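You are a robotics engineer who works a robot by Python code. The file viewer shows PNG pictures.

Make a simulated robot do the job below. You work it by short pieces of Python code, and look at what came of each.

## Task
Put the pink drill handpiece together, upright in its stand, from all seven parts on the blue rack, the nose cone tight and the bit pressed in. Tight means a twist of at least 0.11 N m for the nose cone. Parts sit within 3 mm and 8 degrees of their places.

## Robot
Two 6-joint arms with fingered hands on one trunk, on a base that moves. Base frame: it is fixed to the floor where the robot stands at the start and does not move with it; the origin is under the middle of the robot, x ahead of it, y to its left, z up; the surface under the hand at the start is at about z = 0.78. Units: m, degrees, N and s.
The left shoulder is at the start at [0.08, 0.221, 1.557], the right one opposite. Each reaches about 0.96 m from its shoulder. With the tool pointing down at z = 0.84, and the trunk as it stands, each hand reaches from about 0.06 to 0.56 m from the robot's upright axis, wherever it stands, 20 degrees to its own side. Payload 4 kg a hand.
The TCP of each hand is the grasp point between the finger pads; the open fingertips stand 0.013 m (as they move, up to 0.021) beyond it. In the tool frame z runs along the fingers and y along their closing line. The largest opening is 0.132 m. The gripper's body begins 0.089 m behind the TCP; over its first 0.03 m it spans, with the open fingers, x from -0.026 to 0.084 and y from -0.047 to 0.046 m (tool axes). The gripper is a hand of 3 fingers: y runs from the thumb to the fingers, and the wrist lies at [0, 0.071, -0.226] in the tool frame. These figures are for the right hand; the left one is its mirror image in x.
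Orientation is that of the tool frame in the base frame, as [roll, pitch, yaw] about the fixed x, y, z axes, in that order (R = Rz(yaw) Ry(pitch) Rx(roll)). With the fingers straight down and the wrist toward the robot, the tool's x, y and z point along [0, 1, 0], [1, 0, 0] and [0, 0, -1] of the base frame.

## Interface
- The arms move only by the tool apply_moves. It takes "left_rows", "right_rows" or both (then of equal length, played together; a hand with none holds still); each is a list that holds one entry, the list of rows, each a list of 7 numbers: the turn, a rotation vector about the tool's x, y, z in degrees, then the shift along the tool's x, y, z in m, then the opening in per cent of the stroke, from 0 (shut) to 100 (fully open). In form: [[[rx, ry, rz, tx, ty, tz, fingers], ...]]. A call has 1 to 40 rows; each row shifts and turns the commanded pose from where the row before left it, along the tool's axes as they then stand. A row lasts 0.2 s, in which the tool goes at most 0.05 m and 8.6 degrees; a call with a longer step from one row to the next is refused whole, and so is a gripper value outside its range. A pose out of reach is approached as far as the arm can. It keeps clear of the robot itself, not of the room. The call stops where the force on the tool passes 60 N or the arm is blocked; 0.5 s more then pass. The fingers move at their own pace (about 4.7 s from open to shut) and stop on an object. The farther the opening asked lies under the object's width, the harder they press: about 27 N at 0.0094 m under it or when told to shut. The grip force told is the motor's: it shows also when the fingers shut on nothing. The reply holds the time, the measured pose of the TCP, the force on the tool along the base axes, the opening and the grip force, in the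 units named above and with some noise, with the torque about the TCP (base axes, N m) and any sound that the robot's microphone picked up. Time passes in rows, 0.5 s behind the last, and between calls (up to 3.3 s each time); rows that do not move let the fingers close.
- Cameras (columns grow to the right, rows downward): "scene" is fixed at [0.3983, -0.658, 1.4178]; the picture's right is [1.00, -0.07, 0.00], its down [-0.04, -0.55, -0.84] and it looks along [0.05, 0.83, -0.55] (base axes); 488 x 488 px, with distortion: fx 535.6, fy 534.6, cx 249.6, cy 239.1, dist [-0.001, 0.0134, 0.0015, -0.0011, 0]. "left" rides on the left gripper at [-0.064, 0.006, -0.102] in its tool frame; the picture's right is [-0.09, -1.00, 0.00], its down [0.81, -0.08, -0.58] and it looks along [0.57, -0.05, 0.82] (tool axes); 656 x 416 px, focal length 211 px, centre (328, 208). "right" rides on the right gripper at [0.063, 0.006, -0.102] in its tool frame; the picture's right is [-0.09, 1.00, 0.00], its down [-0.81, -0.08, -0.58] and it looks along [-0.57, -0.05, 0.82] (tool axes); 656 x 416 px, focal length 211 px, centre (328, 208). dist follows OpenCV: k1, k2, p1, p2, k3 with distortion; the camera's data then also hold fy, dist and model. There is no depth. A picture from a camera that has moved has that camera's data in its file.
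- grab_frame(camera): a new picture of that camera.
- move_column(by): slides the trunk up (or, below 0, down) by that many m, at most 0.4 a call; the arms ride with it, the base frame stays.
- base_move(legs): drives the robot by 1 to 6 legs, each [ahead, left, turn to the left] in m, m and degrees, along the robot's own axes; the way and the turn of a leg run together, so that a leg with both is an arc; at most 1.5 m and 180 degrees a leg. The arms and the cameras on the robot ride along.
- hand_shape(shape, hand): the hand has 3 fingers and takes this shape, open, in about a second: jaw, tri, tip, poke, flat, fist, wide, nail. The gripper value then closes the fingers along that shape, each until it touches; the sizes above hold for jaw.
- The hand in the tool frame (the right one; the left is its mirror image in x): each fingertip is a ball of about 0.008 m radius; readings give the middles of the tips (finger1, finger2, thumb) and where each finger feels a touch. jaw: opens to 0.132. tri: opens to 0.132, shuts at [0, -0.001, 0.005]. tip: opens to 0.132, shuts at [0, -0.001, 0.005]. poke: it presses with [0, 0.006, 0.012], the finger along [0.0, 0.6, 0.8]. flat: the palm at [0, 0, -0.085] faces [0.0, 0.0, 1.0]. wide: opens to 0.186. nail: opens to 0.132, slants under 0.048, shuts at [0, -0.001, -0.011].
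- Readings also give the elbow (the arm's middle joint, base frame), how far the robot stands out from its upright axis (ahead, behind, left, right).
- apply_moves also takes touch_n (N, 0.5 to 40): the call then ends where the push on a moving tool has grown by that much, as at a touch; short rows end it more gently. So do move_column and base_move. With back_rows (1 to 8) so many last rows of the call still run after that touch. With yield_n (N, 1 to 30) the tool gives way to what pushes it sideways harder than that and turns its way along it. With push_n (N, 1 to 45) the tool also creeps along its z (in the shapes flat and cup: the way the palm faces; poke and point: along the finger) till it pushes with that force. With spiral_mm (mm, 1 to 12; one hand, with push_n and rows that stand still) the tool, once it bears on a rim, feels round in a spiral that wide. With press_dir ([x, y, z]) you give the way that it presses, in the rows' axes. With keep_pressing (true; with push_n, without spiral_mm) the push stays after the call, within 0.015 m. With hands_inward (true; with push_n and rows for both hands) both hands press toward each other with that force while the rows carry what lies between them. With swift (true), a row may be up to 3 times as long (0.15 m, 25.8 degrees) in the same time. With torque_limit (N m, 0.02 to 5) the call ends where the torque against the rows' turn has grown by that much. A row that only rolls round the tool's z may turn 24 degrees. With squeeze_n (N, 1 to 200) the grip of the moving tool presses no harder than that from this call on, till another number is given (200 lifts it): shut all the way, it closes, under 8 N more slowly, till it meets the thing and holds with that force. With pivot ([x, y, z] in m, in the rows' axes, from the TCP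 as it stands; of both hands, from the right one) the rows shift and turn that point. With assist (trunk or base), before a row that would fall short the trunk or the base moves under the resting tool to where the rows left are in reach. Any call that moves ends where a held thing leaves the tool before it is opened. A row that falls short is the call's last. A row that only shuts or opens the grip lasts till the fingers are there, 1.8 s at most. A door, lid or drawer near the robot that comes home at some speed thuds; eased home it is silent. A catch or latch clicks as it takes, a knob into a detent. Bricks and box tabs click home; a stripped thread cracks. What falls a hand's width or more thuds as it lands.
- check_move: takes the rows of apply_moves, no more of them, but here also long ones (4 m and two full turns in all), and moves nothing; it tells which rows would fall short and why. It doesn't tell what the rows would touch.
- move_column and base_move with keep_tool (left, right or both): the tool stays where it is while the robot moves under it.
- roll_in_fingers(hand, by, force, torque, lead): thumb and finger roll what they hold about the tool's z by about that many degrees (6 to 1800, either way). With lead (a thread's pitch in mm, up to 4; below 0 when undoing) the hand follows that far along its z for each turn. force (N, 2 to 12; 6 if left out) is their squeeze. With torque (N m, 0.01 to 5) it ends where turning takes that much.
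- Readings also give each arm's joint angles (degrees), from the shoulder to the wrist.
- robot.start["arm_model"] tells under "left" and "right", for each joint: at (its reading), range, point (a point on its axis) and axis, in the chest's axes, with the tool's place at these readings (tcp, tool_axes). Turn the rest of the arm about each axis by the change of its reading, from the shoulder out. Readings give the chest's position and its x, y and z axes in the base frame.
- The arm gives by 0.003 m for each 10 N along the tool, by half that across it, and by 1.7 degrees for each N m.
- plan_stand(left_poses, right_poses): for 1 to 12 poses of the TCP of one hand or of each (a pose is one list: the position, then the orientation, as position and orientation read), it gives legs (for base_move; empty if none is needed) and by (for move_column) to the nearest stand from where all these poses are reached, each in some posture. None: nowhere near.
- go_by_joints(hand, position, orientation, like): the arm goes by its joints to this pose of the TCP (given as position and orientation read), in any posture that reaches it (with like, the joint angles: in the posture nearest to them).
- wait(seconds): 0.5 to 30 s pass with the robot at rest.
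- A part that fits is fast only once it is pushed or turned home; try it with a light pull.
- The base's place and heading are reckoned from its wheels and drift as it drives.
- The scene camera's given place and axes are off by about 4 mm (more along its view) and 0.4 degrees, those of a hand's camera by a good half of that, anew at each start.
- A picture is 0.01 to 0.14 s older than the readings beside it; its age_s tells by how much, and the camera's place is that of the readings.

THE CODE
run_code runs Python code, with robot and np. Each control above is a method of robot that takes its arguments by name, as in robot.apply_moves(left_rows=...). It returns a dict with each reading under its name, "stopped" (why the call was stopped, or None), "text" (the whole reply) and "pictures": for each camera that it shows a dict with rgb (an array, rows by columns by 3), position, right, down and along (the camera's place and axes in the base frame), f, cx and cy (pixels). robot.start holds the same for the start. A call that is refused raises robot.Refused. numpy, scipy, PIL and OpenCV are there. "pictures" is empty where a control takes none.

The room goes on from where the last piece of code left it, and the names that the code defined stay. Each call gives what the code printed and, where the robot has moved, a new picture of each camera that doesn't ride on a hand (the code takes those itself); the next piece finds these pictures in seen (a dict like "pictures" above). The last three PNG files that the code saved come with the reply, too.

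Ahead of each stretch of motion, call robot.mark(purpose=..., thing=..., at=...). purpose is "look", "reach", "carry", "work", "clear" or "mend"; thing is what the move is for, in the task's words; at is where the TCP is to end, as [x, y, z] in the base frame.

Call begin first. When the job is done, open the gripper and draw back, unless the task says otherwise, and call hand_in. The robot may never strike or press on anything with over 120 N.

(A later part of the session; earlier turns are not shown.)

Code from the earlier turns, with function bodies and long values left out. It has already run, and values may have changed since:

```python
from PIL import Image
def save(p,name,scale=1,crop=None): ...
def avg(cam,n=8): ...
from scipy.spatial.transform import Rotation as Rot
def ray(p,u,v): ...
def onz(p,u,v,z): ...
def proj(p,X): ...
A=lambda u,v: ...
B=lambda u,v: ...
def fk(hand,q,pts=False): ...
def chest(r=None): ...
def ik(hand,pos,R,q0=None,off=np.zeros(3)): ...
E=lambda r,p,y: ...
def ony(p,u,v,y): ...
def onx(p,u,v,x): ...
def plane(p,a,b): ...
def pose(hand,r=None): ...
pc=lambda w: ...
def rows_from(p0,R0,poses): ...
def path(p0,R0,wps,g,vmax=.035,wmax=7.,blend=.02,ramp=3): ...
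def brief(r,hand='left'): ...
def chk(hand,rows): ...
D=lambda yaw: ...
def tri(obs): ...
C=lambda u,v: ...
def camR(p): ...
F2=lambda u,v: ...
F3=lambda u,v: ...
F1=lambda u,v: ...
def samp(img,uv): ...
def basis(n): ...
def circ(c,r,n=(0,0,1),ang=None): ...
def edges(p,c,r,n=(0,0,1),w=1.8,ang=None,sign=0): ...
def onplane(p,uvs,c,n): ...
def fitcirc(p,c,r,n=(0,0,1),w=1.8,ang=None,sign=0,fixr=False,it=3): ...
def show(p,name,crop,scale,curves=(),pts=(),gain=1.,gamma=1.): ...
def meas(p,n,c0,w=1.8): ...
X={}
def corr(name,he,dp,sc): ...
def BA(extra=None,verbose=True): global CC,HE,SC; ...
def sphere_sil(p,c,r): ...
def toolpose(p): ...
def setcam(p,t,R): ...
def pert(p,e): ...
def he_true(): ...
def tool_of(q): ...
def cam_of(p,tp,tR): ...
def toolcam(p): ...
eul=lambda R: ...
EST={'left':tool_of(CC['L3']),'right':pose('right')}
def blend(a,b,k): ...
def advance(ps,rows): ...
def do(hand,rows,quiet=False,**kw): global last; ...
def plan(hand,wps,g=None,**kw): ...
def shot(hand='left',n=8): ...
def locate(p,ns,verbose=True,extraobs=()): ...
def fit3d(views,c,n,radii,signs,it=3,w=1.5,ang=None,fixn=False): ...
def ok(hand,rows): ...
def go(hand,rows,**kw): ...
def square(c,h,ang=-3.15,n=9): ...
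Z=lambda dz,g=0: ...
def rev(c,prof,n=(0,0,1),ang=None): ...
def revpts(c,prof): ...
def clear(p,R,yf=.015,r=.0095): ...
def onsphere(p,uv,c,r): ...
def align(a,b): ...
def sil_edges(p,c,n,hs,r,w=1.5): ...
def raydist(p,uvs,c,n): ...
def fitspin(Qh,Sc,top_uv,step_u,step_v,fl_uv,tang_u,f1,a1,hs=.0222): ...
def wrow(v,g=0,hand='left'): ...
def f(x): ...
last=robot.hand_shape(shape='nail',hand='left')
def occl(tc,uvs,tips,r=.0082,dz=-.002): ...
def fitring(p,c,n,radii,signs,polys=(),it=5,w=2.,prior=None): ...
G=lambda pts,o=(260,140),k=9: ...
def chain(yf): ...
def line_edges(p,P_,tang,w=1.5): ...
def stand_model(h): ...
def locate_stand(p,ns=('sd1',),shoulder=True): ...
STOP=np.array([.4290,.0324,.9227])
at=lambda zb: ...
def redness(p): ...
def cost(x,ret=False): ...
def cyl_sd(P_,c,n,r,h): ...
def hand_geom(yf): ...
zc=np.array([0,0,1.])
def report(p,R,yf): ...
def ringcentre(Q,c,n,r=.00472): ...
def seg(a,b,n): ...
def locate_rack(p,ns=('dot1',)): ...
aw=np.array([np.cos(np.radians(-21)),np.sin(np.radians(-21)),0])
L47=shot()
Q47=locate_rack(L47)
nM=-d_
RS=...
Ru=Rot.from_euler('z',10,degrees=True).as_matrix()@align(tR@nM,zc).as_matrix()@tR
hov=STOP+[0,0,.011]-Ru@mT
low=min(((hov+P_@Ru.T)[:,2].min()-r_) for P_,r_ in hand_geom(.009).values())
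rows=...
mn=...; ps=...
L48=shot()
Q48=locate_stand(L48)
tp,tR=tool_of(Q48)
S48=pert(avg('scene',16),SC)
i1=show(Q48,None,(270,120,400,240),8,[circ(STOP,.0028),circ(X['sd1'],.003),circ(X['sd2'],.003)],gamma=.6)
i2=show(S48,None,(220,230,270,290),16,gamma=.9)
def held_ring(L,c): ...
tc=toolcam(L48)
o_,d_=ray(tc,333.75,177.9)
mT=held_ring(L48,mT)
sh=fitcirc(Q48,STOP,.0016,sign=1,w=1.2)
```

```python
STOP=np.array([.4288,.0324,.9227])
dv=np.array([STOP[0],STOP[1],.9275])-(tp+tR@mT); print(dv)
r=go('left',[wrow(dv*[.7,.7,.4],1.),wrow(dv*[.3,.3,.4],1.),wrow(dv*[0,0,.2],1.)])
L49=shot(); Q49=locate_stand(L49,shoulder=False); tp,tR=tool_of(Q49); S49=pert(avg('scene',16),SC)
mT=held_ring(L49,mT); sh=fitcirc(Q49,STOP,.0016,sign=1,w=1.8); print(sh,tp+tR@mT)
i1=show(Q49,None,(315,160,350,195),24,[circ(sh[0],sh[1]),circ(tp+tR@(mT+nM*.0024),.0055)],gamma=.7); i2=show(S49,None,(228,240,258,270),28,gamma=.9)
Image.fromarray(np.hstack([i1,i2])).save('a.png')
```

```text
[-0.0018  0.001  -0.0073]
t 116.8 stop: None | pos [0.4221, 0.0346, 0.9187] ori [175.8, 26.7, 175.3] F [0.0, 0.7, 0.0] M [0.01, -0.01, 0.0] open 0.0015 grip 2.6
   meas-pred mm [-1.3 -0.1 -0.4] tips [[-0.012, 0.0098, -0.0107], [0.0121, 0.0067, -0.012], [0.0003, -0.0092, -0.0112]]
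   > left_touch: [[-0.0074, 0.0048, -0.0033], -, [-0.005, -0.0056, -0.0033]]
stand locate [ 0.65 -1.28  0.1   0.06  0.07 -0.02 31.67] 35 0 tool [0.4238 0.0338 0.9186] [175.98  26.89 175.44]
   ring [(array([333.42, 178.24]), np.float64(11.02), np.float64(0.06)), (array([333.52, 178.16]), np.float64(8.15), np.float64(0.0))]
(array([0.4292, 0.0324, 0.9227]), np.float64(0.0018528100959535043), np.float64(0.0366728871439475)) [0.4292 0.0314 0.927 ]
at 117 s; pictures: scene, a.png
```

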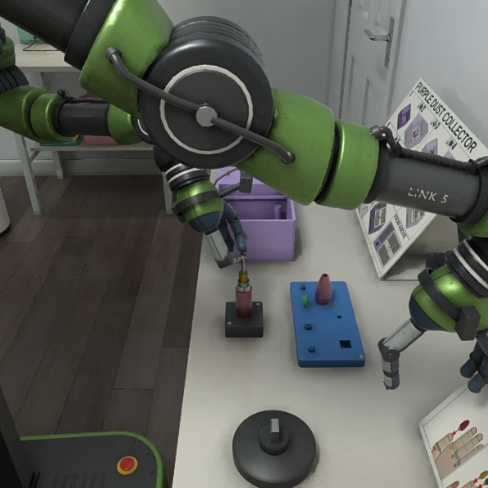

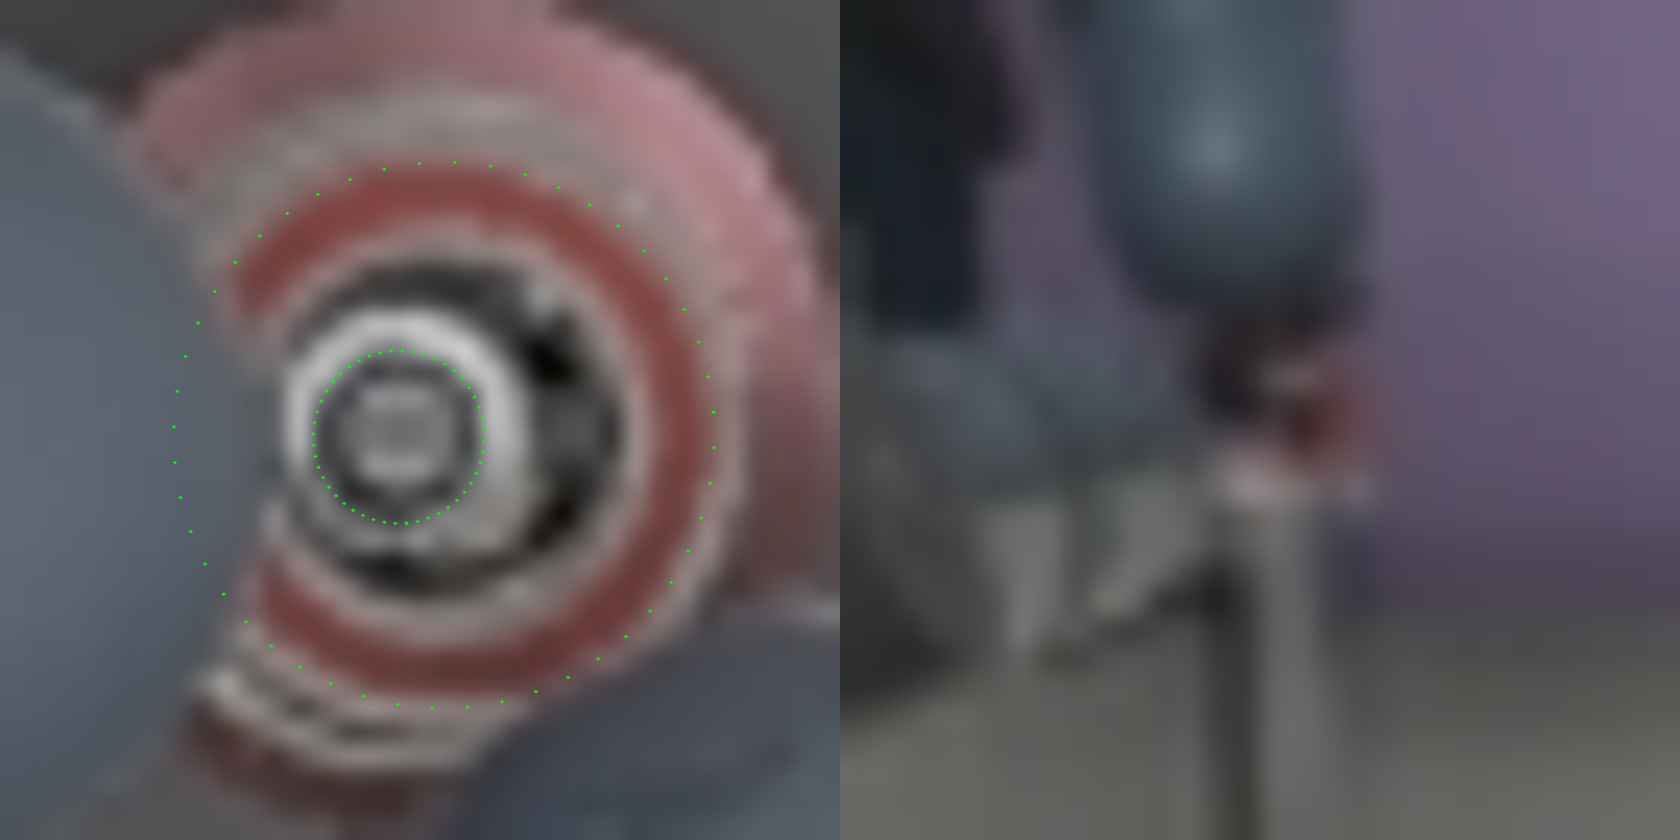

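```python
EST['left']=(tp,tR)
r=go('left',[wrow((0,.0009,-.0003),1.)])
L50=shot(); Q50=locate_stand(L50,shoulder=False); tp,tR=tool_of(Q50)
mT=held_ring(L50,mT); sh=fitcirc(Q50,STOP,.0018,sign=1,w=1.8); print(sh,tp+tR@mT)
show(Q50,'a.png',(315,160,350,195),20,[circ(sh[0],sh[1]),circ(tp+tR@(mT+nM*.0024),.0055)],gamma=.7);
```

```text
t 117.3 stop: None | pos [0.4227, 0.0331, 0.9185] ori [175.9, 26.7, 175.4] F [-0.2, 0.2, -0.4] M [0.04, 0.03, -0.02] open 0.0015 grip 3.1
   meas-pred mm [-1.1 -1.6  0.2] tips [[-0.012, 0.0098, -0.0107], [0.0121, 0.0067, -0.012], [0.0003, -0.0092, -0.0112]]
   > left_touch: [[-0.0066, 0.0049, -0.0043], -, [-0.0049, -0.0064, -0.0023]]
stand locate [ 0.15 -1.51  0.12  0.05  0.01  0.05 31.65] 34 0 tool [0.4241 0.0344 0.9187] [175.99  26.88 175.4 ]
   ring [(array([333.49, 178.26]), np.float64(11.0), np.float64(0.05)), (array([333.53, 178.19]), np.float64(8.16), np.float64(0.0))]
(array([0.4291, 0.0323, 0.9227]), np.float64(0.001958651825265893), np.float64(0.06844512249994279)) [0.4295 0.0321 0.9271]
at 117 s; pictures: scene, a.png
```

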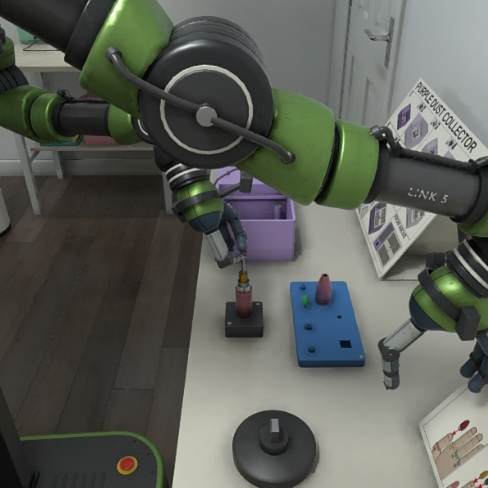

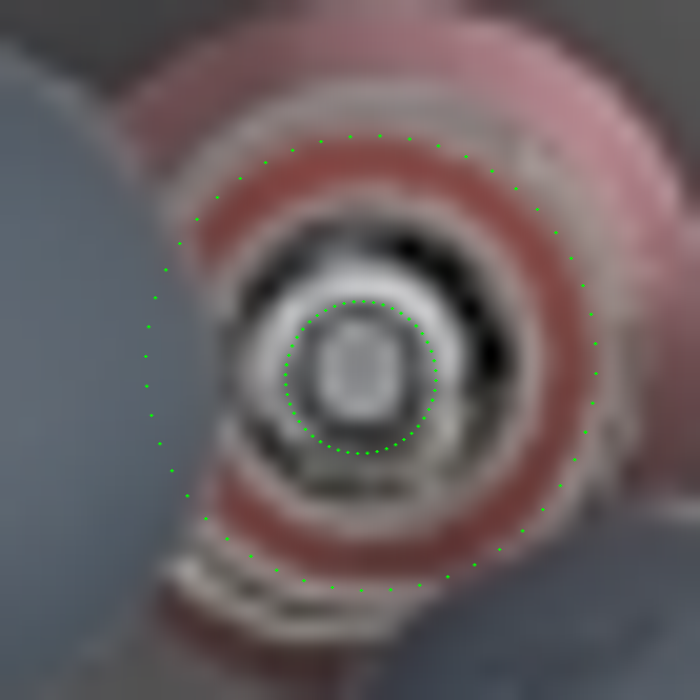

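```python
EST['left']=(tp,tR)
r=go('left',[wrow((-.0003,.0003,-.001),1.)]+[wrow((0,0,-.0017),1.)]*5,touch_n=1.5)
L51=shot(); Q51=locate_stand(L51,shoulder=False); tp,tR=tool_of(Q51); S51=pert(avg('scene',16),SC)
m2=held_ring(L51,mT); sh=fitcirc(Q51,STOP,.0018,sign=1,w=1.8); print(sh,tp+tR@m2)
i1=show(Q51,None,(310,155,355,200),840/45,gamma=.7); i2=show(S51,None,(228,245,258,275),28,gamma=.9)
Image.fromarray(np.hstack([i1[:840],i2[:len(i1)]])).save('a.png')
```

```text
t 118.5 stop: stopped in row 5 (left hand): the held thing left the tool; the commanded pose is now the measured one | pos [0.4219, 0.0351, 0.9129] ori [175.9, 26.7, 175.4] F [0.9, 0.5, -0.2] M [0.0, -0.01, -0.02] open 0.0002 grip 3.3
   meas-pred mm [-1.9  0.4  3.7] tips [[-0.0118, 0.0075, -0.0111], [0.0123, 0.0061, -0.0125], [0.0004, -0.0076, -0.0125]]
   > stopped in row 5 (left hand): the held thing left the tool; the commanded pose is now the measured one
stand locate [ 0.22 -2.1  -0.02  0.04  0.01  0.13 31.62] 33 0 tool [0.4235 0.0353 0.9123] [175.94  26.79 175.32]
   ring [(array([333.74, 176.62]), np.float64(11.67), np.float64(0.18)), (array([334.97, 176.15]), np.float64(8.74), np.float64(0.08))]
(array([0.4286, 0.032 , 0.9227]), np.float64(0.002467112160047994), np.float64(0.245343711679771)) [0.4299 0.0326 0.9207]
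at 119 s; pictures: scene, a.png
```

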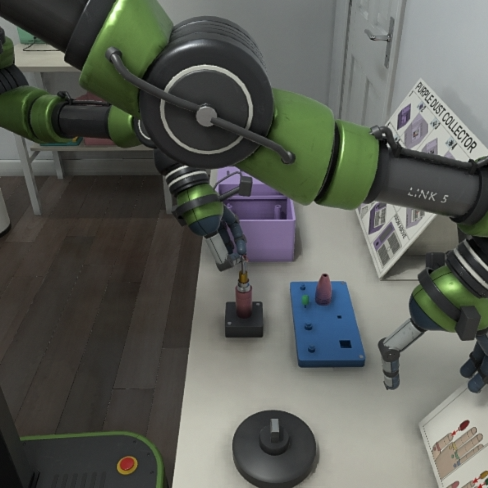

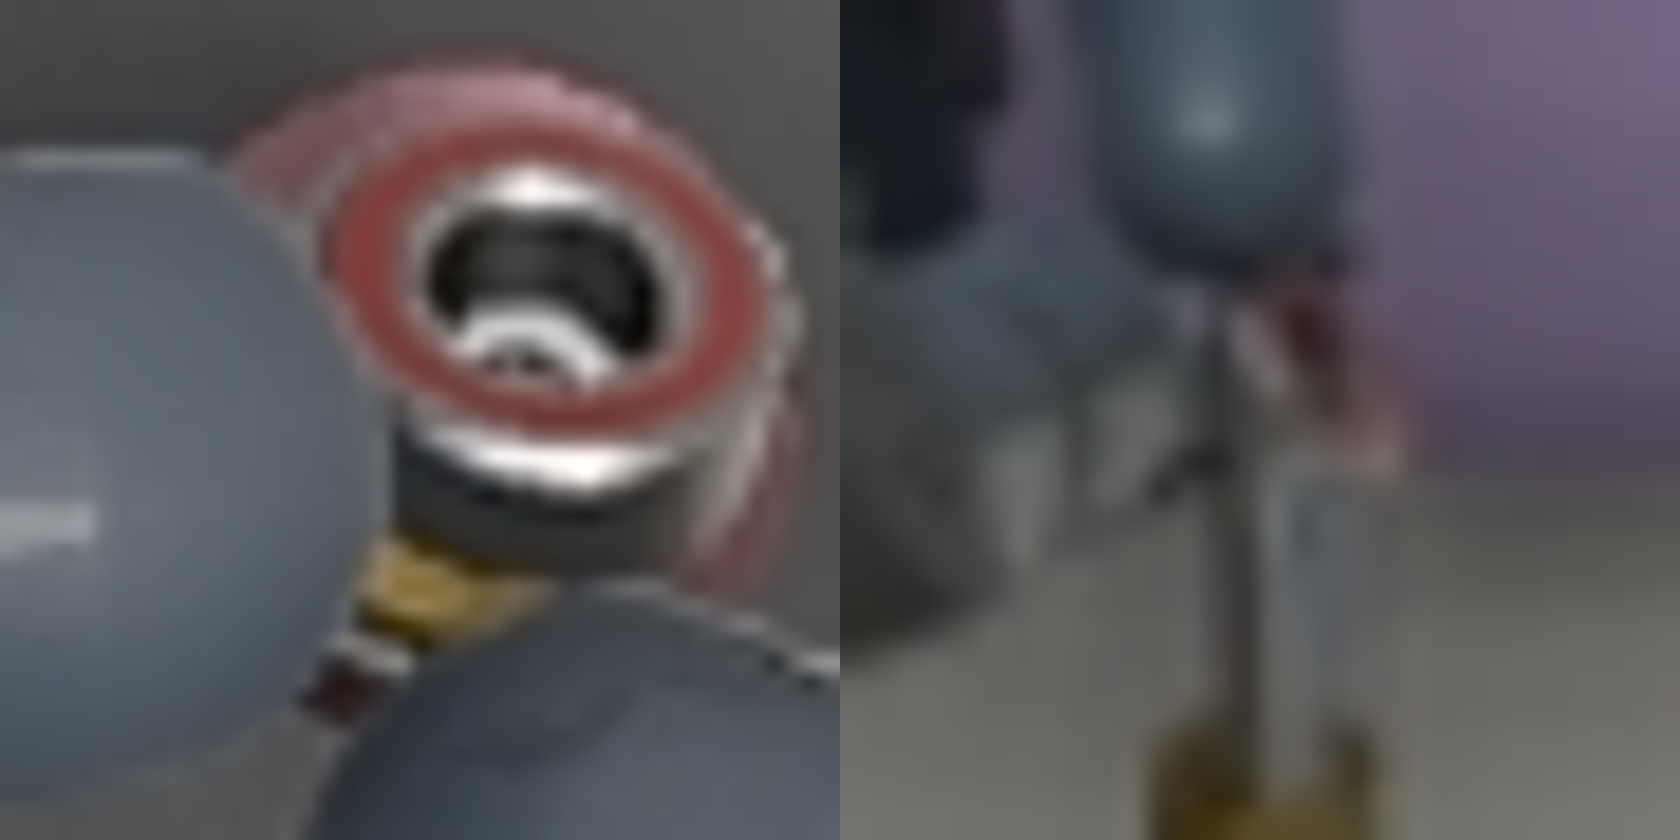

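```python
L52=shot(n=12); Q52=locate_stand(L52,shoulder=False); tp,tR=tool_of(Q52); S52=pert(avg('scene',24),SC)
print(np.abs(L52['rgb']-L51['rgb'])[155:200,310:355].mean())
c0=onz(Q52,310+545/18.67,155+280/18.67,.9255)
c5,n5=fitring(redness(Q52),c0,(.62,-.15,.77),[.0055,.0041],[-1,1],prior=lambda c,n:np.array([(c[2]-.9255)/.0007]))
print(tri([(Q52,proj(Q52,c5)),(S52,(228+(1325-840)/28,245+365/28))]))
cv5=[circ(c5,.0065,n5,np.arange(0,360,10)),circ(c5-n5*.005,.0065,n5,np.arange(0,360,10)),circ(c5-n5*.005,.0036,n5,np.arange(0,360,10)),circ(STOP,.0029)]
i1=show(Q52,None,(310,155,355,200),840/45,cv5,gamma=.7); i2=show(S52,None,(228,245,258,275),28,cv5,gamma=.9)
Image.fromarray(np.hstack([i1[:840],i2[:len(i1)]])).save('a.png')
```

```text
stand locate [ 0.21 -2.11 -0.    0.04  0.01  0.13 31.62] 35 0 tool [0.4235 0.0353 0.9123] [175.94  26.79 175.32]
4.0379148
ring [0.4331 0.0303 0.9242] [ 0.6711 -0.0813  0.7369] tilt 42.5 res 1.14 sd [0.0201 0.0186 0.3538 0.008  0.007 ]
(array([0.4328, 0.0303, 0.9254]), array([0.2, 0.2]))
at 119 s; pictures: a.png
```

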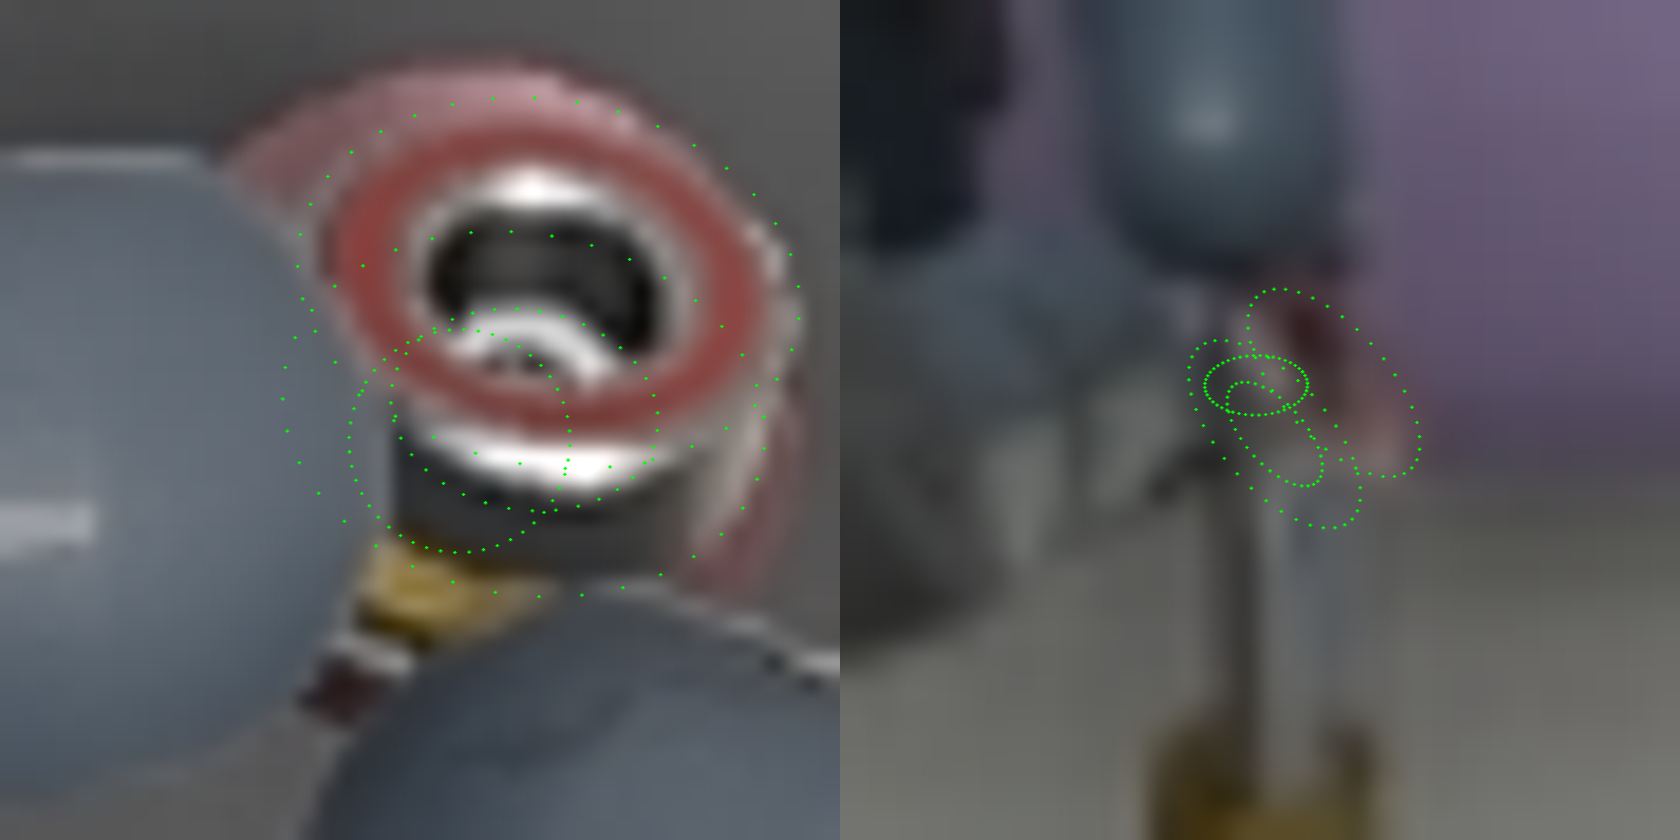

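```python
EST['left']=(tp,tR); LP,LR=tp,tR
st2=fitcirc(Q52,onz(Q52,310+520/18.67,155+420/18.67,.9227),.00275,sign=-1,ang=np.arange(-50,35,4),fixr=True)[0]; print('spindle top now',st2)
def jaw_geom(yf):
    g={}
    for nm,x,s in(('fa',-.012,1),('fb',.012,1),('thumb',0,-1)):
        k=np.array([[x,s*yf,.005],[x,s*(.0306+(yf-.015)*.56),-.013-(yf-.015)*.07],[x,s*(.043+(yf-.015)*.23+(.003 if s<0 else 0)),-.044-(yf-.015)*.1],[x,s*.028,-.088]])
        g[nm]=(np.array([k[i]+(k[i+1]-k[i])*t for i in range(3) for t in np.linspace(0,1,8)]),.008)
        al=(k[0]-k[1])/np.linalg.norm(k[0]-k[1]); be=np.array([0,s*al[2],-s*al[1]])
        g[nm+'nail']=(np.array([k[0]+al*a+be*b+[dx,0,0] for dx in np.linspace(-.005,.005,5) for a,b in((.0085,.0038),(.0085,.0055),(.004,.0075),(0,.009))]),0)
    g['palm']=(np.array([[0,-.021,-.112],[0,.0,-.112],[0,.021,-.112],[0,.02,-.14]]),.028)
    g['wrist']=(np.array([[0,.035,-.18],[0,.071,-.226]]),.05)
    g['cam']=(np.array([[x,y,z] for x in(.045,.065,.084) for y in(-.02,.005,.03) for z in(-.089,-.11,-.135)]),0)
    return g
LG=hand_geom(.008); LG['links']=(chain(.008),.009); jg=jaw_geom(.008); LG['palm']=jg['palm']; LG['wrist']=jg['wrist']; LG['cam']=(jg['cam'][0]*[-1,1,1],0)
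def asm_sd(W): return np.minimum.reduce([cyl_sd(W,st2-[0,0,.014],zc,.0029,.028),cyl_sd(W,np.array([.429,.032,.887]),zc,.0068,.016),cyl_sd(W,np.array([.429,.032,.845]),zc,.0142,.07)])
def rclear(p,R,yf):
    a=9;b=9;wa=wb=None
    for k,(P_,r) in jaw_geom(yf).items():
        W=p+P_@R.T; d=asm_sd(W).min()-r
        if d<a:a,wa=d,k
        for k2,(P2,r2) in LG.items():
            d=np.linalg.norm(W[:,None]-(LP+P2@LR.T)[None],axis=2).min()-r-r2
            if d<b:b,wb=d,(k,k2)
    return round(a*1000,1),wa,round(b*1000,1),wb
az=n5*[1,1,0]/np.linalg.norm(n5[:2]); Cb=st2+az*.013-zc*.0092; print(Cb)
for yaw in(-15,0,15):
  for be in(30,40):
    for yf in(.016,.047):
        R=Rot.from_euler('zy',[yaw,be],degrees=True).as_matrix()@D(0); p=Cb-R@[-.012,yf,.005]
        qq,e=ik('right',p,R,[-15,20,0,70,60,-90,90])
        W=p+jaw_geom(yf)['fa'][0]@R.T
        print(yaw,be,yf,rclear(p,R,yf),'bearing',np.round((cyl_sd(W,c5-n5*.0025+[0,0,.0005],n5,.0065,.005)[:4]-.008)*1000,1),np.round(qq),round(e,1))
```

```text
spindle top now [0.4296 0.0308 0.9227]
[0.4425 0.0293 0.9135]
-15 30 0.016 (np.float64(1.2), 'fanail', np.float64(5.9), ('fa', 'nearnail')) bearing [ 0.  -0.8 -0.5  0.8] [-22.  22.   0.  68.  42. -89. 137.] 0.0
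-15 30 0.047 (np.float64(2.0), 'fanail', np.float64(4.7), ('fa', 'nearnail')) bearing [ 0.  -0.6 -0.3  0.9] [-25.  25.   0.  61.  42. -85. 137.] 0.0
-15 40 0.016 (np.float64(0.2), 'fanail', np.float64(5.9), ('fa', 'nearnail')) bearing [ 0.  -0.3  0.3  1.9] [-21.  29.   0.  53.  45. -91. 137.] 0.0
-15 40 0.047 (np.float64(1.5), 'fanail', np.float64(5.4), ('fa', 'nearnail')) bearing [ 0.  -0.1  0.6  2.1] [-23.  33.   0.  44.  46. -86. 136.] 0.0
0 30 0.016 (np.float64(0.7), 'fanail', np.float64(5.9), ('fa', 'nearnail')) bearing [ 0.  -0.2  0.5  2.2] [-22.  24.   0.  63.  48. -95. 123.] 0.0
0 30 0.047 (np.float64(2.1), 'fa', np.float64(4.8), ('fa', 'nearnail')) bearing [ 0.  -0.6 -0.2  1. ] [-25.  26.   0.  59.  48. -91. 124.] 0.0
0 40 0.016 (np.float64(-0.3), 'fanail', np.float64(5.9), ('fa', 'nearnail')) bearing [0.  0.2 1.3 3.3] [-21.  32.   0.  45.  51. -96. 122.] 0.0
0 40 0.047 (np.float64(2.1), 'fa', np.float64(5.4), ('fa', 'nearnail')) bearing [ 0.  -0.1  0.7  2.2] [-24.  35.   0.  40.  52. -92. 122.] 0.0
15 30 0.016 (np.float64(0.8), 'fanail', np.float64(5.9), ('fa', 'nearnail')) bearing [0.  0.3 1.5 3.5] [ -22.   27.    0.   57.   52. -101.  110.] 0.0
15 30 0.047 (np.float64(2.1), 'fa', np.float64(4.9), ('fa', 'nearnail')) bearing [ 0.  -0.5 -0.1  1.2] [-25.  28.   0.  56.  53. -99. 112.] 0.0
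15 40 0.016 (np.float64(0.1), 'fanail', np.float64(5.9), ('fa', 'nearnail')) bearing [0.  0.8 2.3 4.5] [ -21.   36.    0.   36.   55. -102.  108.] 0.0
15 40 0.047 (np.float64(2.1), 'fa', np.float64(5.5), ('fa', 'nearnail')) bearing [0.  0.  0.8 2.4] [-24.  38.   0.  35.  56. -99. 109.] 0.0
at 119 s; pictures: none, as the robot has not moved
```

```python
Rr=Rot.from_euler('zy',[-5,40],degrees=True).as_matrix()@D(0); fa=np.array([-.012,.047,.005])
EST['right']=pose('right'); print(last['right_fingertips'])
hv=Cb+[.016,0,-.004]-Rr@fa
Rm=blend((0,EST['right'][1]),(0,Rr),.6)[1]
rows=plan('right',[((.585,-.06,.95),Rm),(hv+[.06,0,.012],Rr),(hv,Rr)],vmax=.025,wmax=6,blend=.025,ramp=4)
ps=EST['right']
for i,r_ in enumerate(rows):
    ps=advance(ps,[r_]); g=jaw_geom(.047)
    card=min((((ps[0]+P_@ps[1].T)-np.array([.6601,-.1908,.785]))@np.array([-.865,.055,.499])).min()-rr for P_,rr in g.values()); zmin=min((ps[0]+P_@ps[1].T)[:,2].min()-rr for P_,rr in g.values())
    if i%2==0 or i==len(rows)-1: print(ps[0],rclear(*ps,.047)[2:],round(card,3),round(zmin,3))
W=Cb-Rr@fa+jaw_geom(.047)['thumb'][0]@Rr.T; print('thumb to left',min(np.linalg.norm(W[:,None]-(LP+P2@LR.T)[None],axis=2).min()-.008-r2 for P2,r2 in LG.values()))
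print(robot.check_move(right_rows=[rows+[[0,0,0,*map(float,Rr.T@np.array([-.019,0,.008])),60]]])['text'])
```

```text
[[0.0121, 0.0472, 0.0051], [-0.0117, 0.0469, 0.0054], [0.0002, -0.0491, 0.0043]]
[ 0.6392 -0.23    0.924 ] (np.float64(223.6), ('cam', 'cam')) 0.033 0.91
[ 0.634  -0.2136  0.9265] (np.float64(214.5), ('cam', 'cam')) 0.039 0.91
[ 0.6242 -0.1828  0.9312] (np.float64(204.2), ('cam', 'cam')) 0.049 0.912
[ 0.6137 -0.15    0.9363] (np.float64(169.6), ('thumb', 'cam')) 0.062 0.914
[ 0.6032 -0.1171  0.9413] (np.float64(140.3), ('thumb', 'cam')) 0.077 0.917
[ 0.5927 -0.0843  0.9463] (np.float64(121.2), ('thumb', 'cam')) 0.078 0.921
[ 0.581  -0.0497  0.9468] (np.float64(114.1), ('thumb', 'cam')) 0.077 0.921
[ 0.5666 -0.0112  0.9374] (np.float64(100.4), ('thumbnail', 'links')) 0.077 0.913
[0.552  0.0274 0.9273] (np.float64(99.5), ('thumbnail', 'links')) 0.077 0.905
[0.5359 0.0644 0.9174] (np.float64(79.4), ('fanail', 'nearnail')) 0.083 0.898
[0.5006 0.075  0.9083] (np.float64(41.4), ('fa', 'nearnail')) 0.107 0.89
[0.4769 0.075  0.9036] (np.float64(20.9), ('fa', 'nearnail')) 0.125 0.885
[0.474 0.075 0.903] (np.float64(18.8), ('fa', 'nearnail')) 0.128 0.884
thumb to left 0.06164880636550205
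right hand would fall short: row 7, 14 (row 7: joint 5 at its end (1 is at the shoulder); short by 0.017 m and 6.0 degrees; another posture of the arm reaches the last pose; with assist the robot looks for a place from which the rows are in reach)
right fingertips at the last pose, as now bent (base frame): [[0.455, 0.027, 0.903], [0.437, 0.029, 0.918], [0.453, 0.124, 0.906]]
at 119 s; pictures: scene
```

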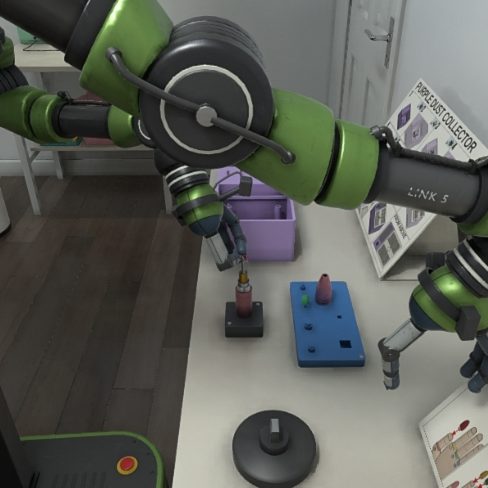

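```python
cp,cR=chest(); qa=np.array(last['right_joint angles']); pre=hv+[.045,0,.008]
qb,e=ik('right',pre,Rr,[-24,35,0,40,52,-92,122]); print(qb,e)
p0_,R0_=fk('right',qa); dp=EST['right'][0]-(cp+cR@p0_)
wps=[]
for s_ in(.15,.3,.45,.6,.75,.9):
    p,R=fk('right',qa+(qb-qa)*s_); wps.append((cp+cR@p+dp*(1-s_),Rot.from_matrix(cR@R).as_matrix()))
rows=plan('right',wps+[(pre,Rr),(hv,Rr)],vmax=.025,wmax=6,blend=.025,ramp=4)
ps=EST['right']; M=[]
for i,r_ in enumerate(rows):
    ps=advance(ps,[r_]); g=jaw_geom(.047)
    card=min((((ps[0]+P_@ps[1].T)-np.array([.6601,-.1908,.785]))@np.array([-.865,.055,.499])).min()-rr for P_,rr in g.values()); zmin=min((ps[0]+P_@ps[1].T)[:,2].min()-rr for P_,rr in g.values())
    M.append((rclear(*ps,.047)[2],card,zmin))
M=np.array(M).min(0); print(M,len(rows))
if M[0]>15 and M[1]>.025 and M[2]>.872 and ok('right',rows):
    robot.mark(purpose='mend',thing='small bearing, cocked on the spindle tip',at=(Cb-Rr@fa).tolist())
    r=do('right',rows); brief(r)
    L53=shot(); Q53=locate_stand(L53,shoulder=False); S53=pert(avg('scene',16),SC); R53=shot('right')
    i1=show(Q53,None,(290,70,390,210),6,cv5,gamma=.7); i2=show(S53,None,(225,235,285,295),14,gamma=.9)
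    Image.fromarray(np.hstack([i1,i2])).save('a.png'); save(R53,'b.png',2)
```

```text
[-21.2816  51.1146   0.      12.1414  49.8903 -80.3596 114.6014] 12.568985939643955
[18.8     0.022   0.8788] 24
at 119 s; pictures: none, as the robot has not moved
```

```python
pre=hv+[.03,-.01,.012]; Rpre=Rot.from_euler('zy',[-5,30],degrees=True).as_matrix()@D(0)
qb,e=ik('right',pre,Rpre,[-24,35,0,40,52,-92,122]); print(qb,e,ik('right',hv,Rr,qb))
wps=[]
for s_ in(.15,.3,.45,.6,.75,.9):
    w_=np.full(7,s_); w_[0]=1-(1-s_)**1.6
    p,R=fk('right',qa+(qb-qa)*w_); wps.append((cp+cR@p+dp*(1-s_),Rot.from_matrix(cR@R).as_matrix()))
rows=plan('right',wps+[(pre,Rpre),(hv,Rr)],vmax=.025,wmax=6,blend=.025,ramp=4)
ps=EST['right']; M=[]
for i,r_ in enumerate(rows):
    ps=advance(ps,[r_]); g=jaw_geom(.047)
    card=min((((ps[0]+P_@ps[1].T)-np.array([.6601,-.1908,.785]))@np.array([-.865,.055,.499])).min()-rr for P_,rr in g.values()); zmin=min((ps[0]+P_@ps[1].T)[:,2].min()-rr for P_,rr in g.values())
    M.append((rclear(*ps,.047)[2],card,zmin))
M=np.array(M).min(0); print(M,len(rows))
if M[0]>15 and M[1]>.02 and M[2]>.872 and qb[3]>25 and ok('right',rows):
    robot.mark(purpose='mend',thing='small bearing, cocked on the spindle tip',at=(Cb-Rr@fa).tolist())
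    r=do('right',rows); brief(r)
    L53=shot(); Q53=locate_stand(L53,shoulder=False); S53=pert(avg('scene',16),SC); R53=shot('right')
    i1=show(Q53,None,(290,70,390,210),6,cv5,gamma=.7); i2=show(S53,None,(225,235,285,295),14,gamma=.9)
    Image.fromarray(np.hstack([i1,i2])).save('a.png'); save(R53,'b.png',2)
```

```text
[-22.0388  34.1844   0.      46.9833  46.0457 -87.9251 123.4444] 2.267218253194735e-13 (array([-22.85  ,  40.2965,   0.    ,  29.9848,  50.0006, -86.9445, 122.1204]), np.float64(1.5307029741994965e-13))
[18.8     0.0239  0.8759] 23
t 124.5 stop: None | pos [0.4717, 0.0752, 0.9035] ori [176.0, 39.6, -6.1] F [-0.3, -0.2, -0.2] M [0.01, -0.01, -0.02] open 0.0788 grip 0.0
   meas-pred mm [-2.3  0.2  0.5] tips [[0.0121, 0.0472, 0.0051], [-0.0117, 0.0469, 0.0054], [0.0002, -0.0491, 0.0043]]
t 124.5 stop: None | pos [0.4217, 0.0369, 0.912] ori [175.9, 26.7, 175.4] F [-0.4, 1.0, 0.2] M [-0.01, -0.01, 0.03] open 0.0002 grip 2.7
stand locate [-0.07 -0.56  0.19  0.05  0.01 -0.04 31.69] 34 0 tool [0.4233 0.0359 0.9123] [175.97  26.83 175.42]
at 124 s; pictures: scene, a.png, b.png
```

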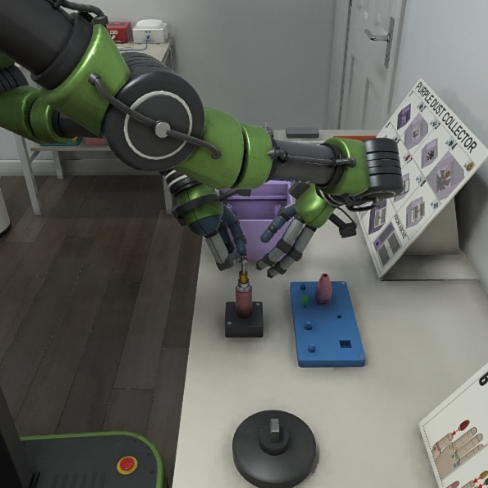

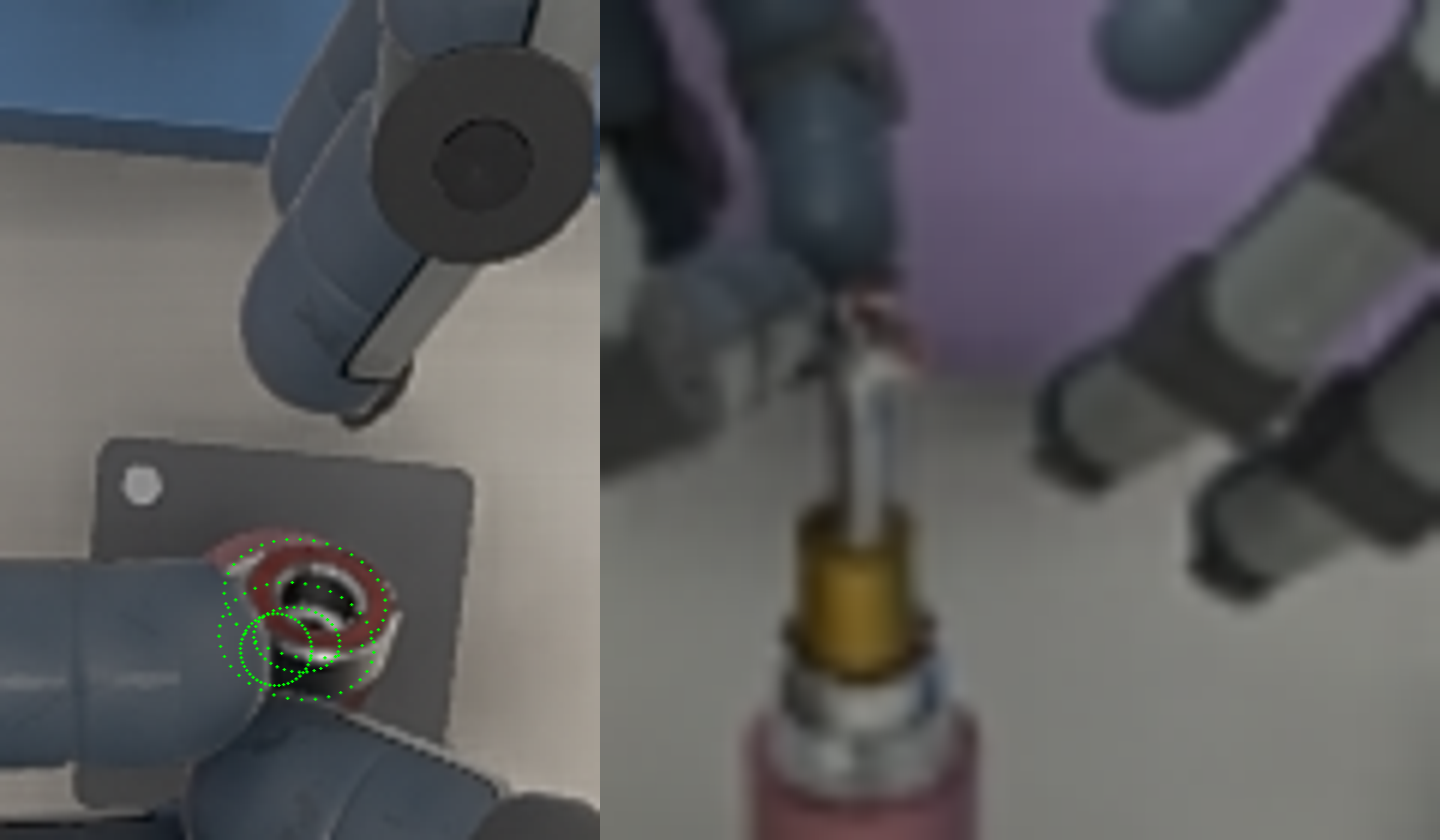

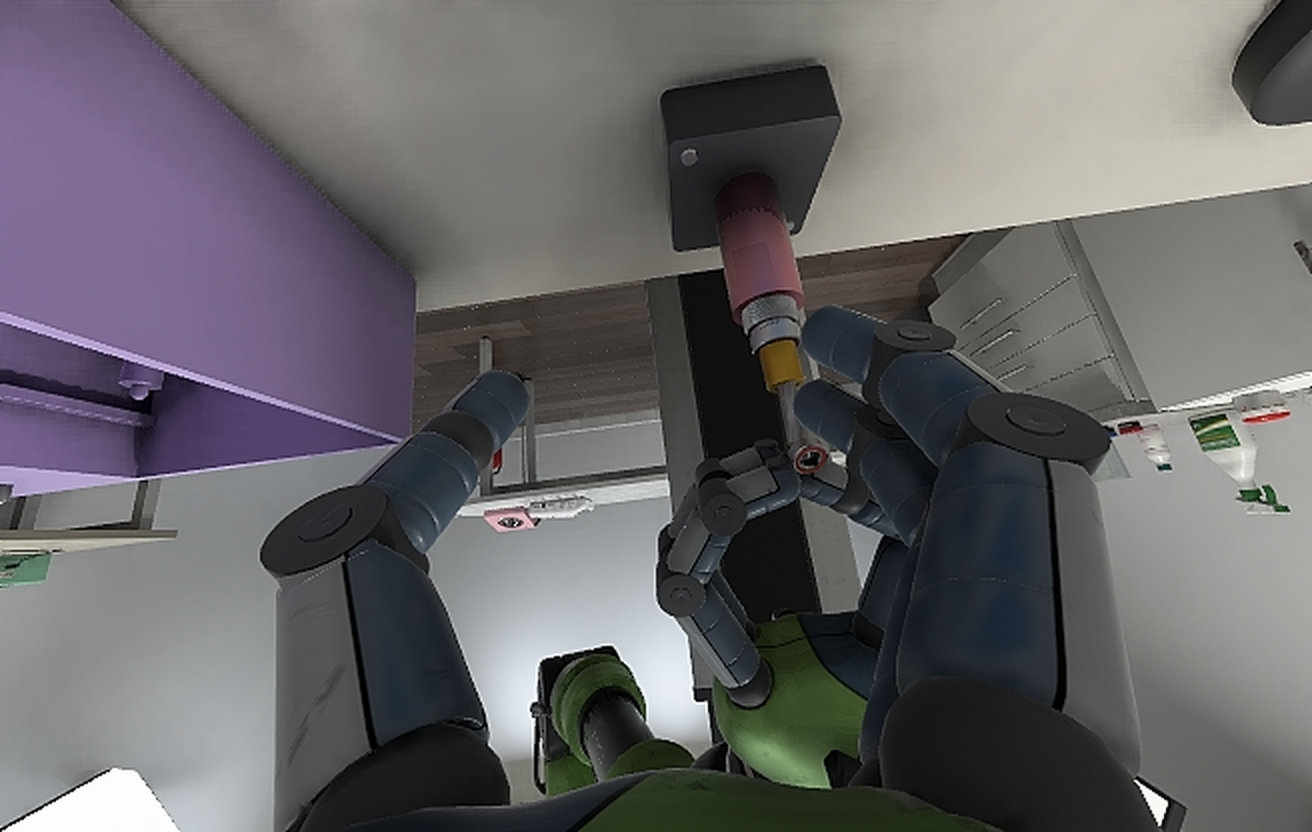

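```python
def bearing_fit(Q,c0,n0,z=.9248):
    return fitring(redness(Q),c0,n0,[.0055,.0041],[-1,1],prior=lambda c,n:np.array([(c[2]-z)/.0004]))
c5,n5=bearing_fit(Q53,onz(Q53,290+320/6,70+594/6,.9248),n5)
st2=fitcirc(Q53,onz(Q53,290+313/6,70+640/6,.9227),.00275,sign=-1,ang=np.arange(-50,35,4),fixr=True)[0]; print('spindle top now',st2)
def ball_fit(Q,c0,ang,r=.0073):
    c=np.array(c0,float)
    for i in range(3):
        d=c-Q['position']; cc,rr,e=fitcirc(Q,c,r,d/np.linalg.norm(d),ang=ang,w=2.5,fixr=True); c=onz(Q,*proj(Q,cc),c0[2])
    return c
pr=pose('right'); b_read=pr[0]+pr[1]@fa; print('ball by readings',b_read)
b_cam=ball_fit(Q53,onz(Q53,290+328/6,70+327/6,b_read[2]+.002),np.arange(180,290,5)); print('ball by left cam',b_cam)
cv5=[circ(c5,.0065,n5,np.arange(0,360,10)),circ(c5-n5*.005,.0065,n5,np.arange(0,360,10)),circ(st2,.0029)]
i1=show(Q53,None,(310,90,380,200),7,cv5+[sphere_sil(Q53,b_cam,.0073)],gamma=.7); i2=show(S53,None,(232,245,272,285),770/40,cv5+[sphere_sil(S53,b_cam,.0073)],gamma=.9)
Image.fromarray(np.hstack([i1,i2[:770]])).save('a.png')
show(R53,'b.png',(360,170,450,260),11,gamma=.7);
```

```text
ring [0.4331 0.029  0.9244] [ 0.6723 -0.0958  0.7341] tilt 42.8 res 1.2 sd [0.0191 0.0211 0.3041 0.0071 0.0069]
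spindle top now [0.4297 0.0298 0.9227]
ball by readings [0.4564 0.0293 0.9098]
ball by left cam [0.4569 0.0292 0.9118]
at 124 s; pictures: a.png, b.png
```

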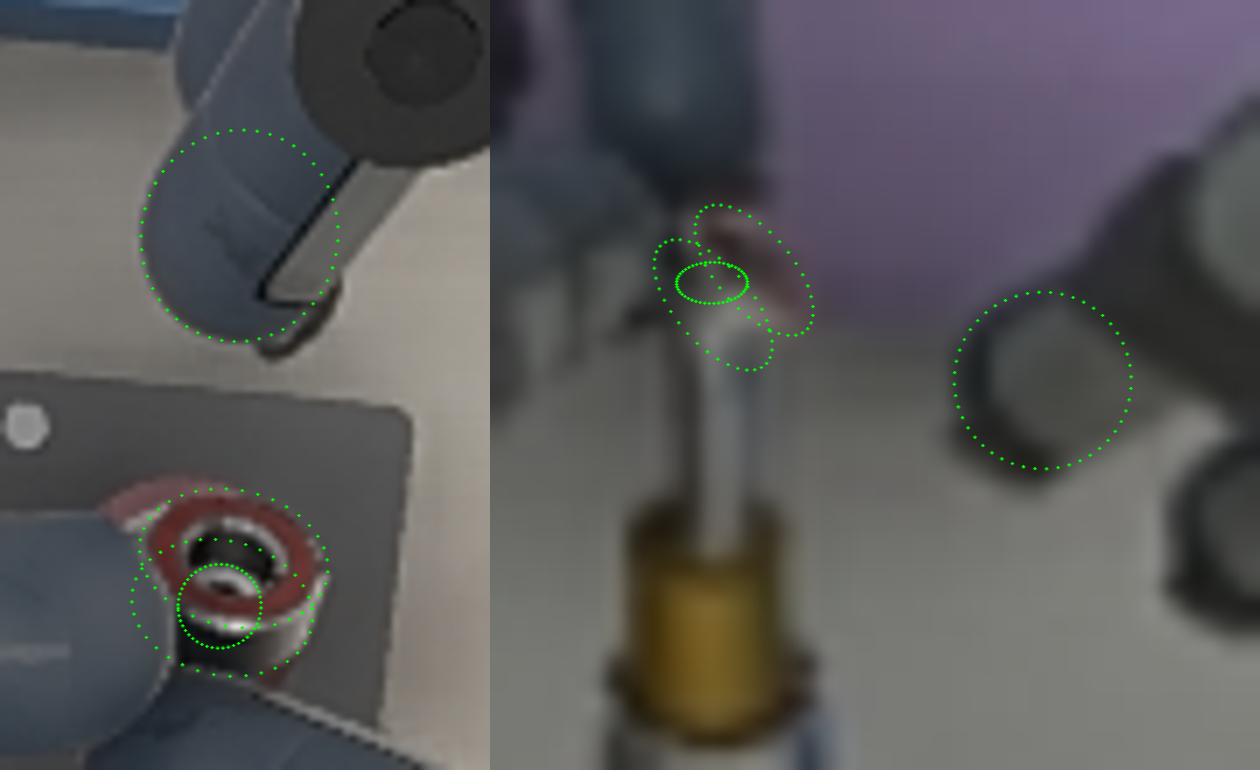

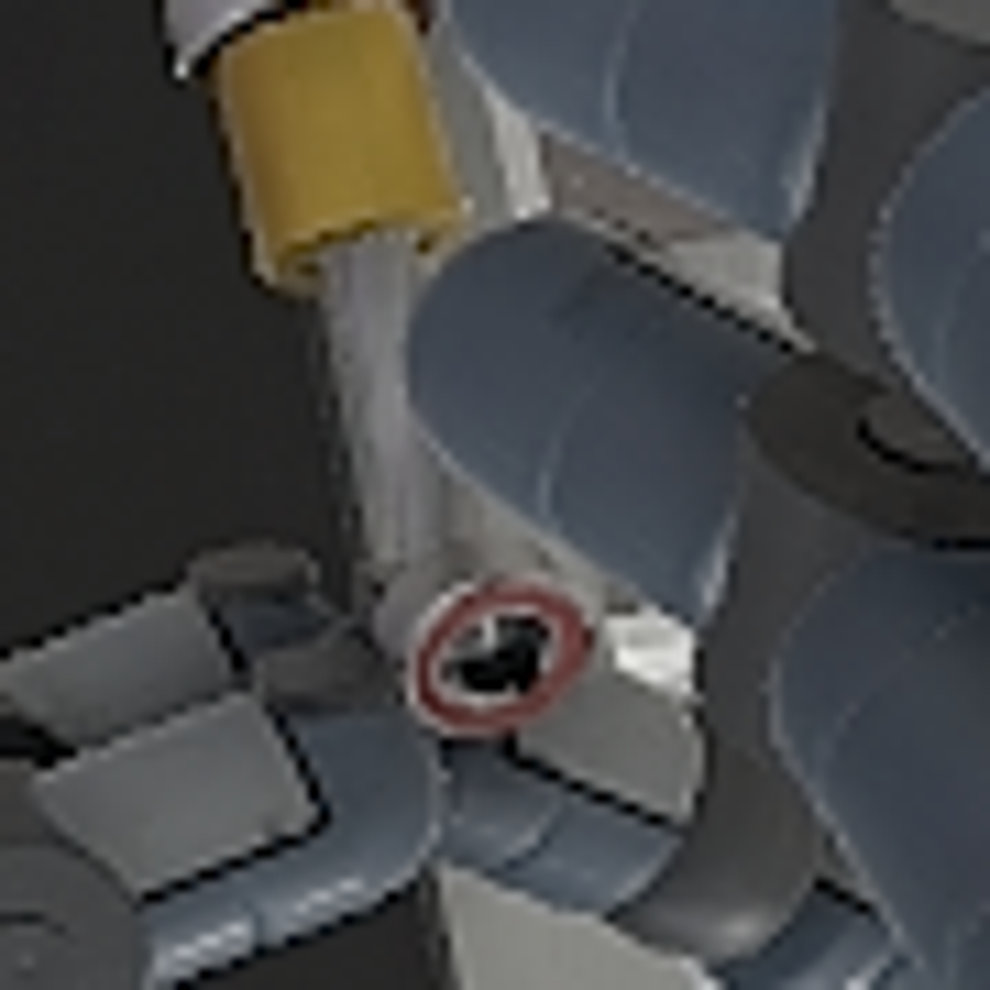

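```python
EST['right']=pose('right')
def rmove(dv,fr=(1,)):
    return do('right',[wrow(np.array(dv)*k,60,'right') for k in fr],quiet=True)
def state(bguess,z=.9248):
    global c5,n5,b_cam,Qn,Sn,Rn
    Ln=shot(); Qn=locate_stand(Ln,shoulder=False); Sn=pert(avg('scene',16),SC); Rn=shot('right')
    c5,n5=bearing_fit(Qn,c5,n5,z); b_cam=ball_fit(Qn,bguess,np.arange(215,295,5)); print('ball',b_cam,'gap to bearing mm',(cyl_sd(b_cam[None],c5-n5*.0025,n5,.0065,.005)-.008)*1000,[l for l in last['text'].split('\n') if 'touch' in l or 'heard' in l])
    cv=[circ(c5,.0065,n5,np.arange(0,360,15))]
    i1=show(Qn,None,(310,125,370,205),9,cv+[sphere_sil(Qn,b_cam,.0073)],gamma=.7); i2=show(Sn,None,(232,245,262,281),20,[sphere_sil(Sn,b_cam,.0073)],gamma=.9); i3=show(Rn,None,(385,180,445,260),9,gamma=.7)[::-1,::-1]
    Image.fromarray(np.hstack([i1,i2,i3])).save('a.png')
tgb=np.array([.4428,.0290,.9122])
rmove(tgb-b_cam,(.25,.35,.25,.1,.05)); state(tgb)
```

```text
stand locate [-0.07 -0.59  0.2   0.05  0.01 -0.03 31.7 ] 34 0 tool [0.4234 0.0359 0.9122] [175.97  26.83 175.41]
ring [0.4332 0.029  0.9245] [ 0.666  -0.1008  0.7391] tilt 42.3 res 1.2 sd [0.0182 0.0205 0.2921 0.0064 0.0068]
ball [0.4431 0.029  0.9122] gap to bearing mm [1.0721] []
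at 126 s; pictures: scene, a.png
```

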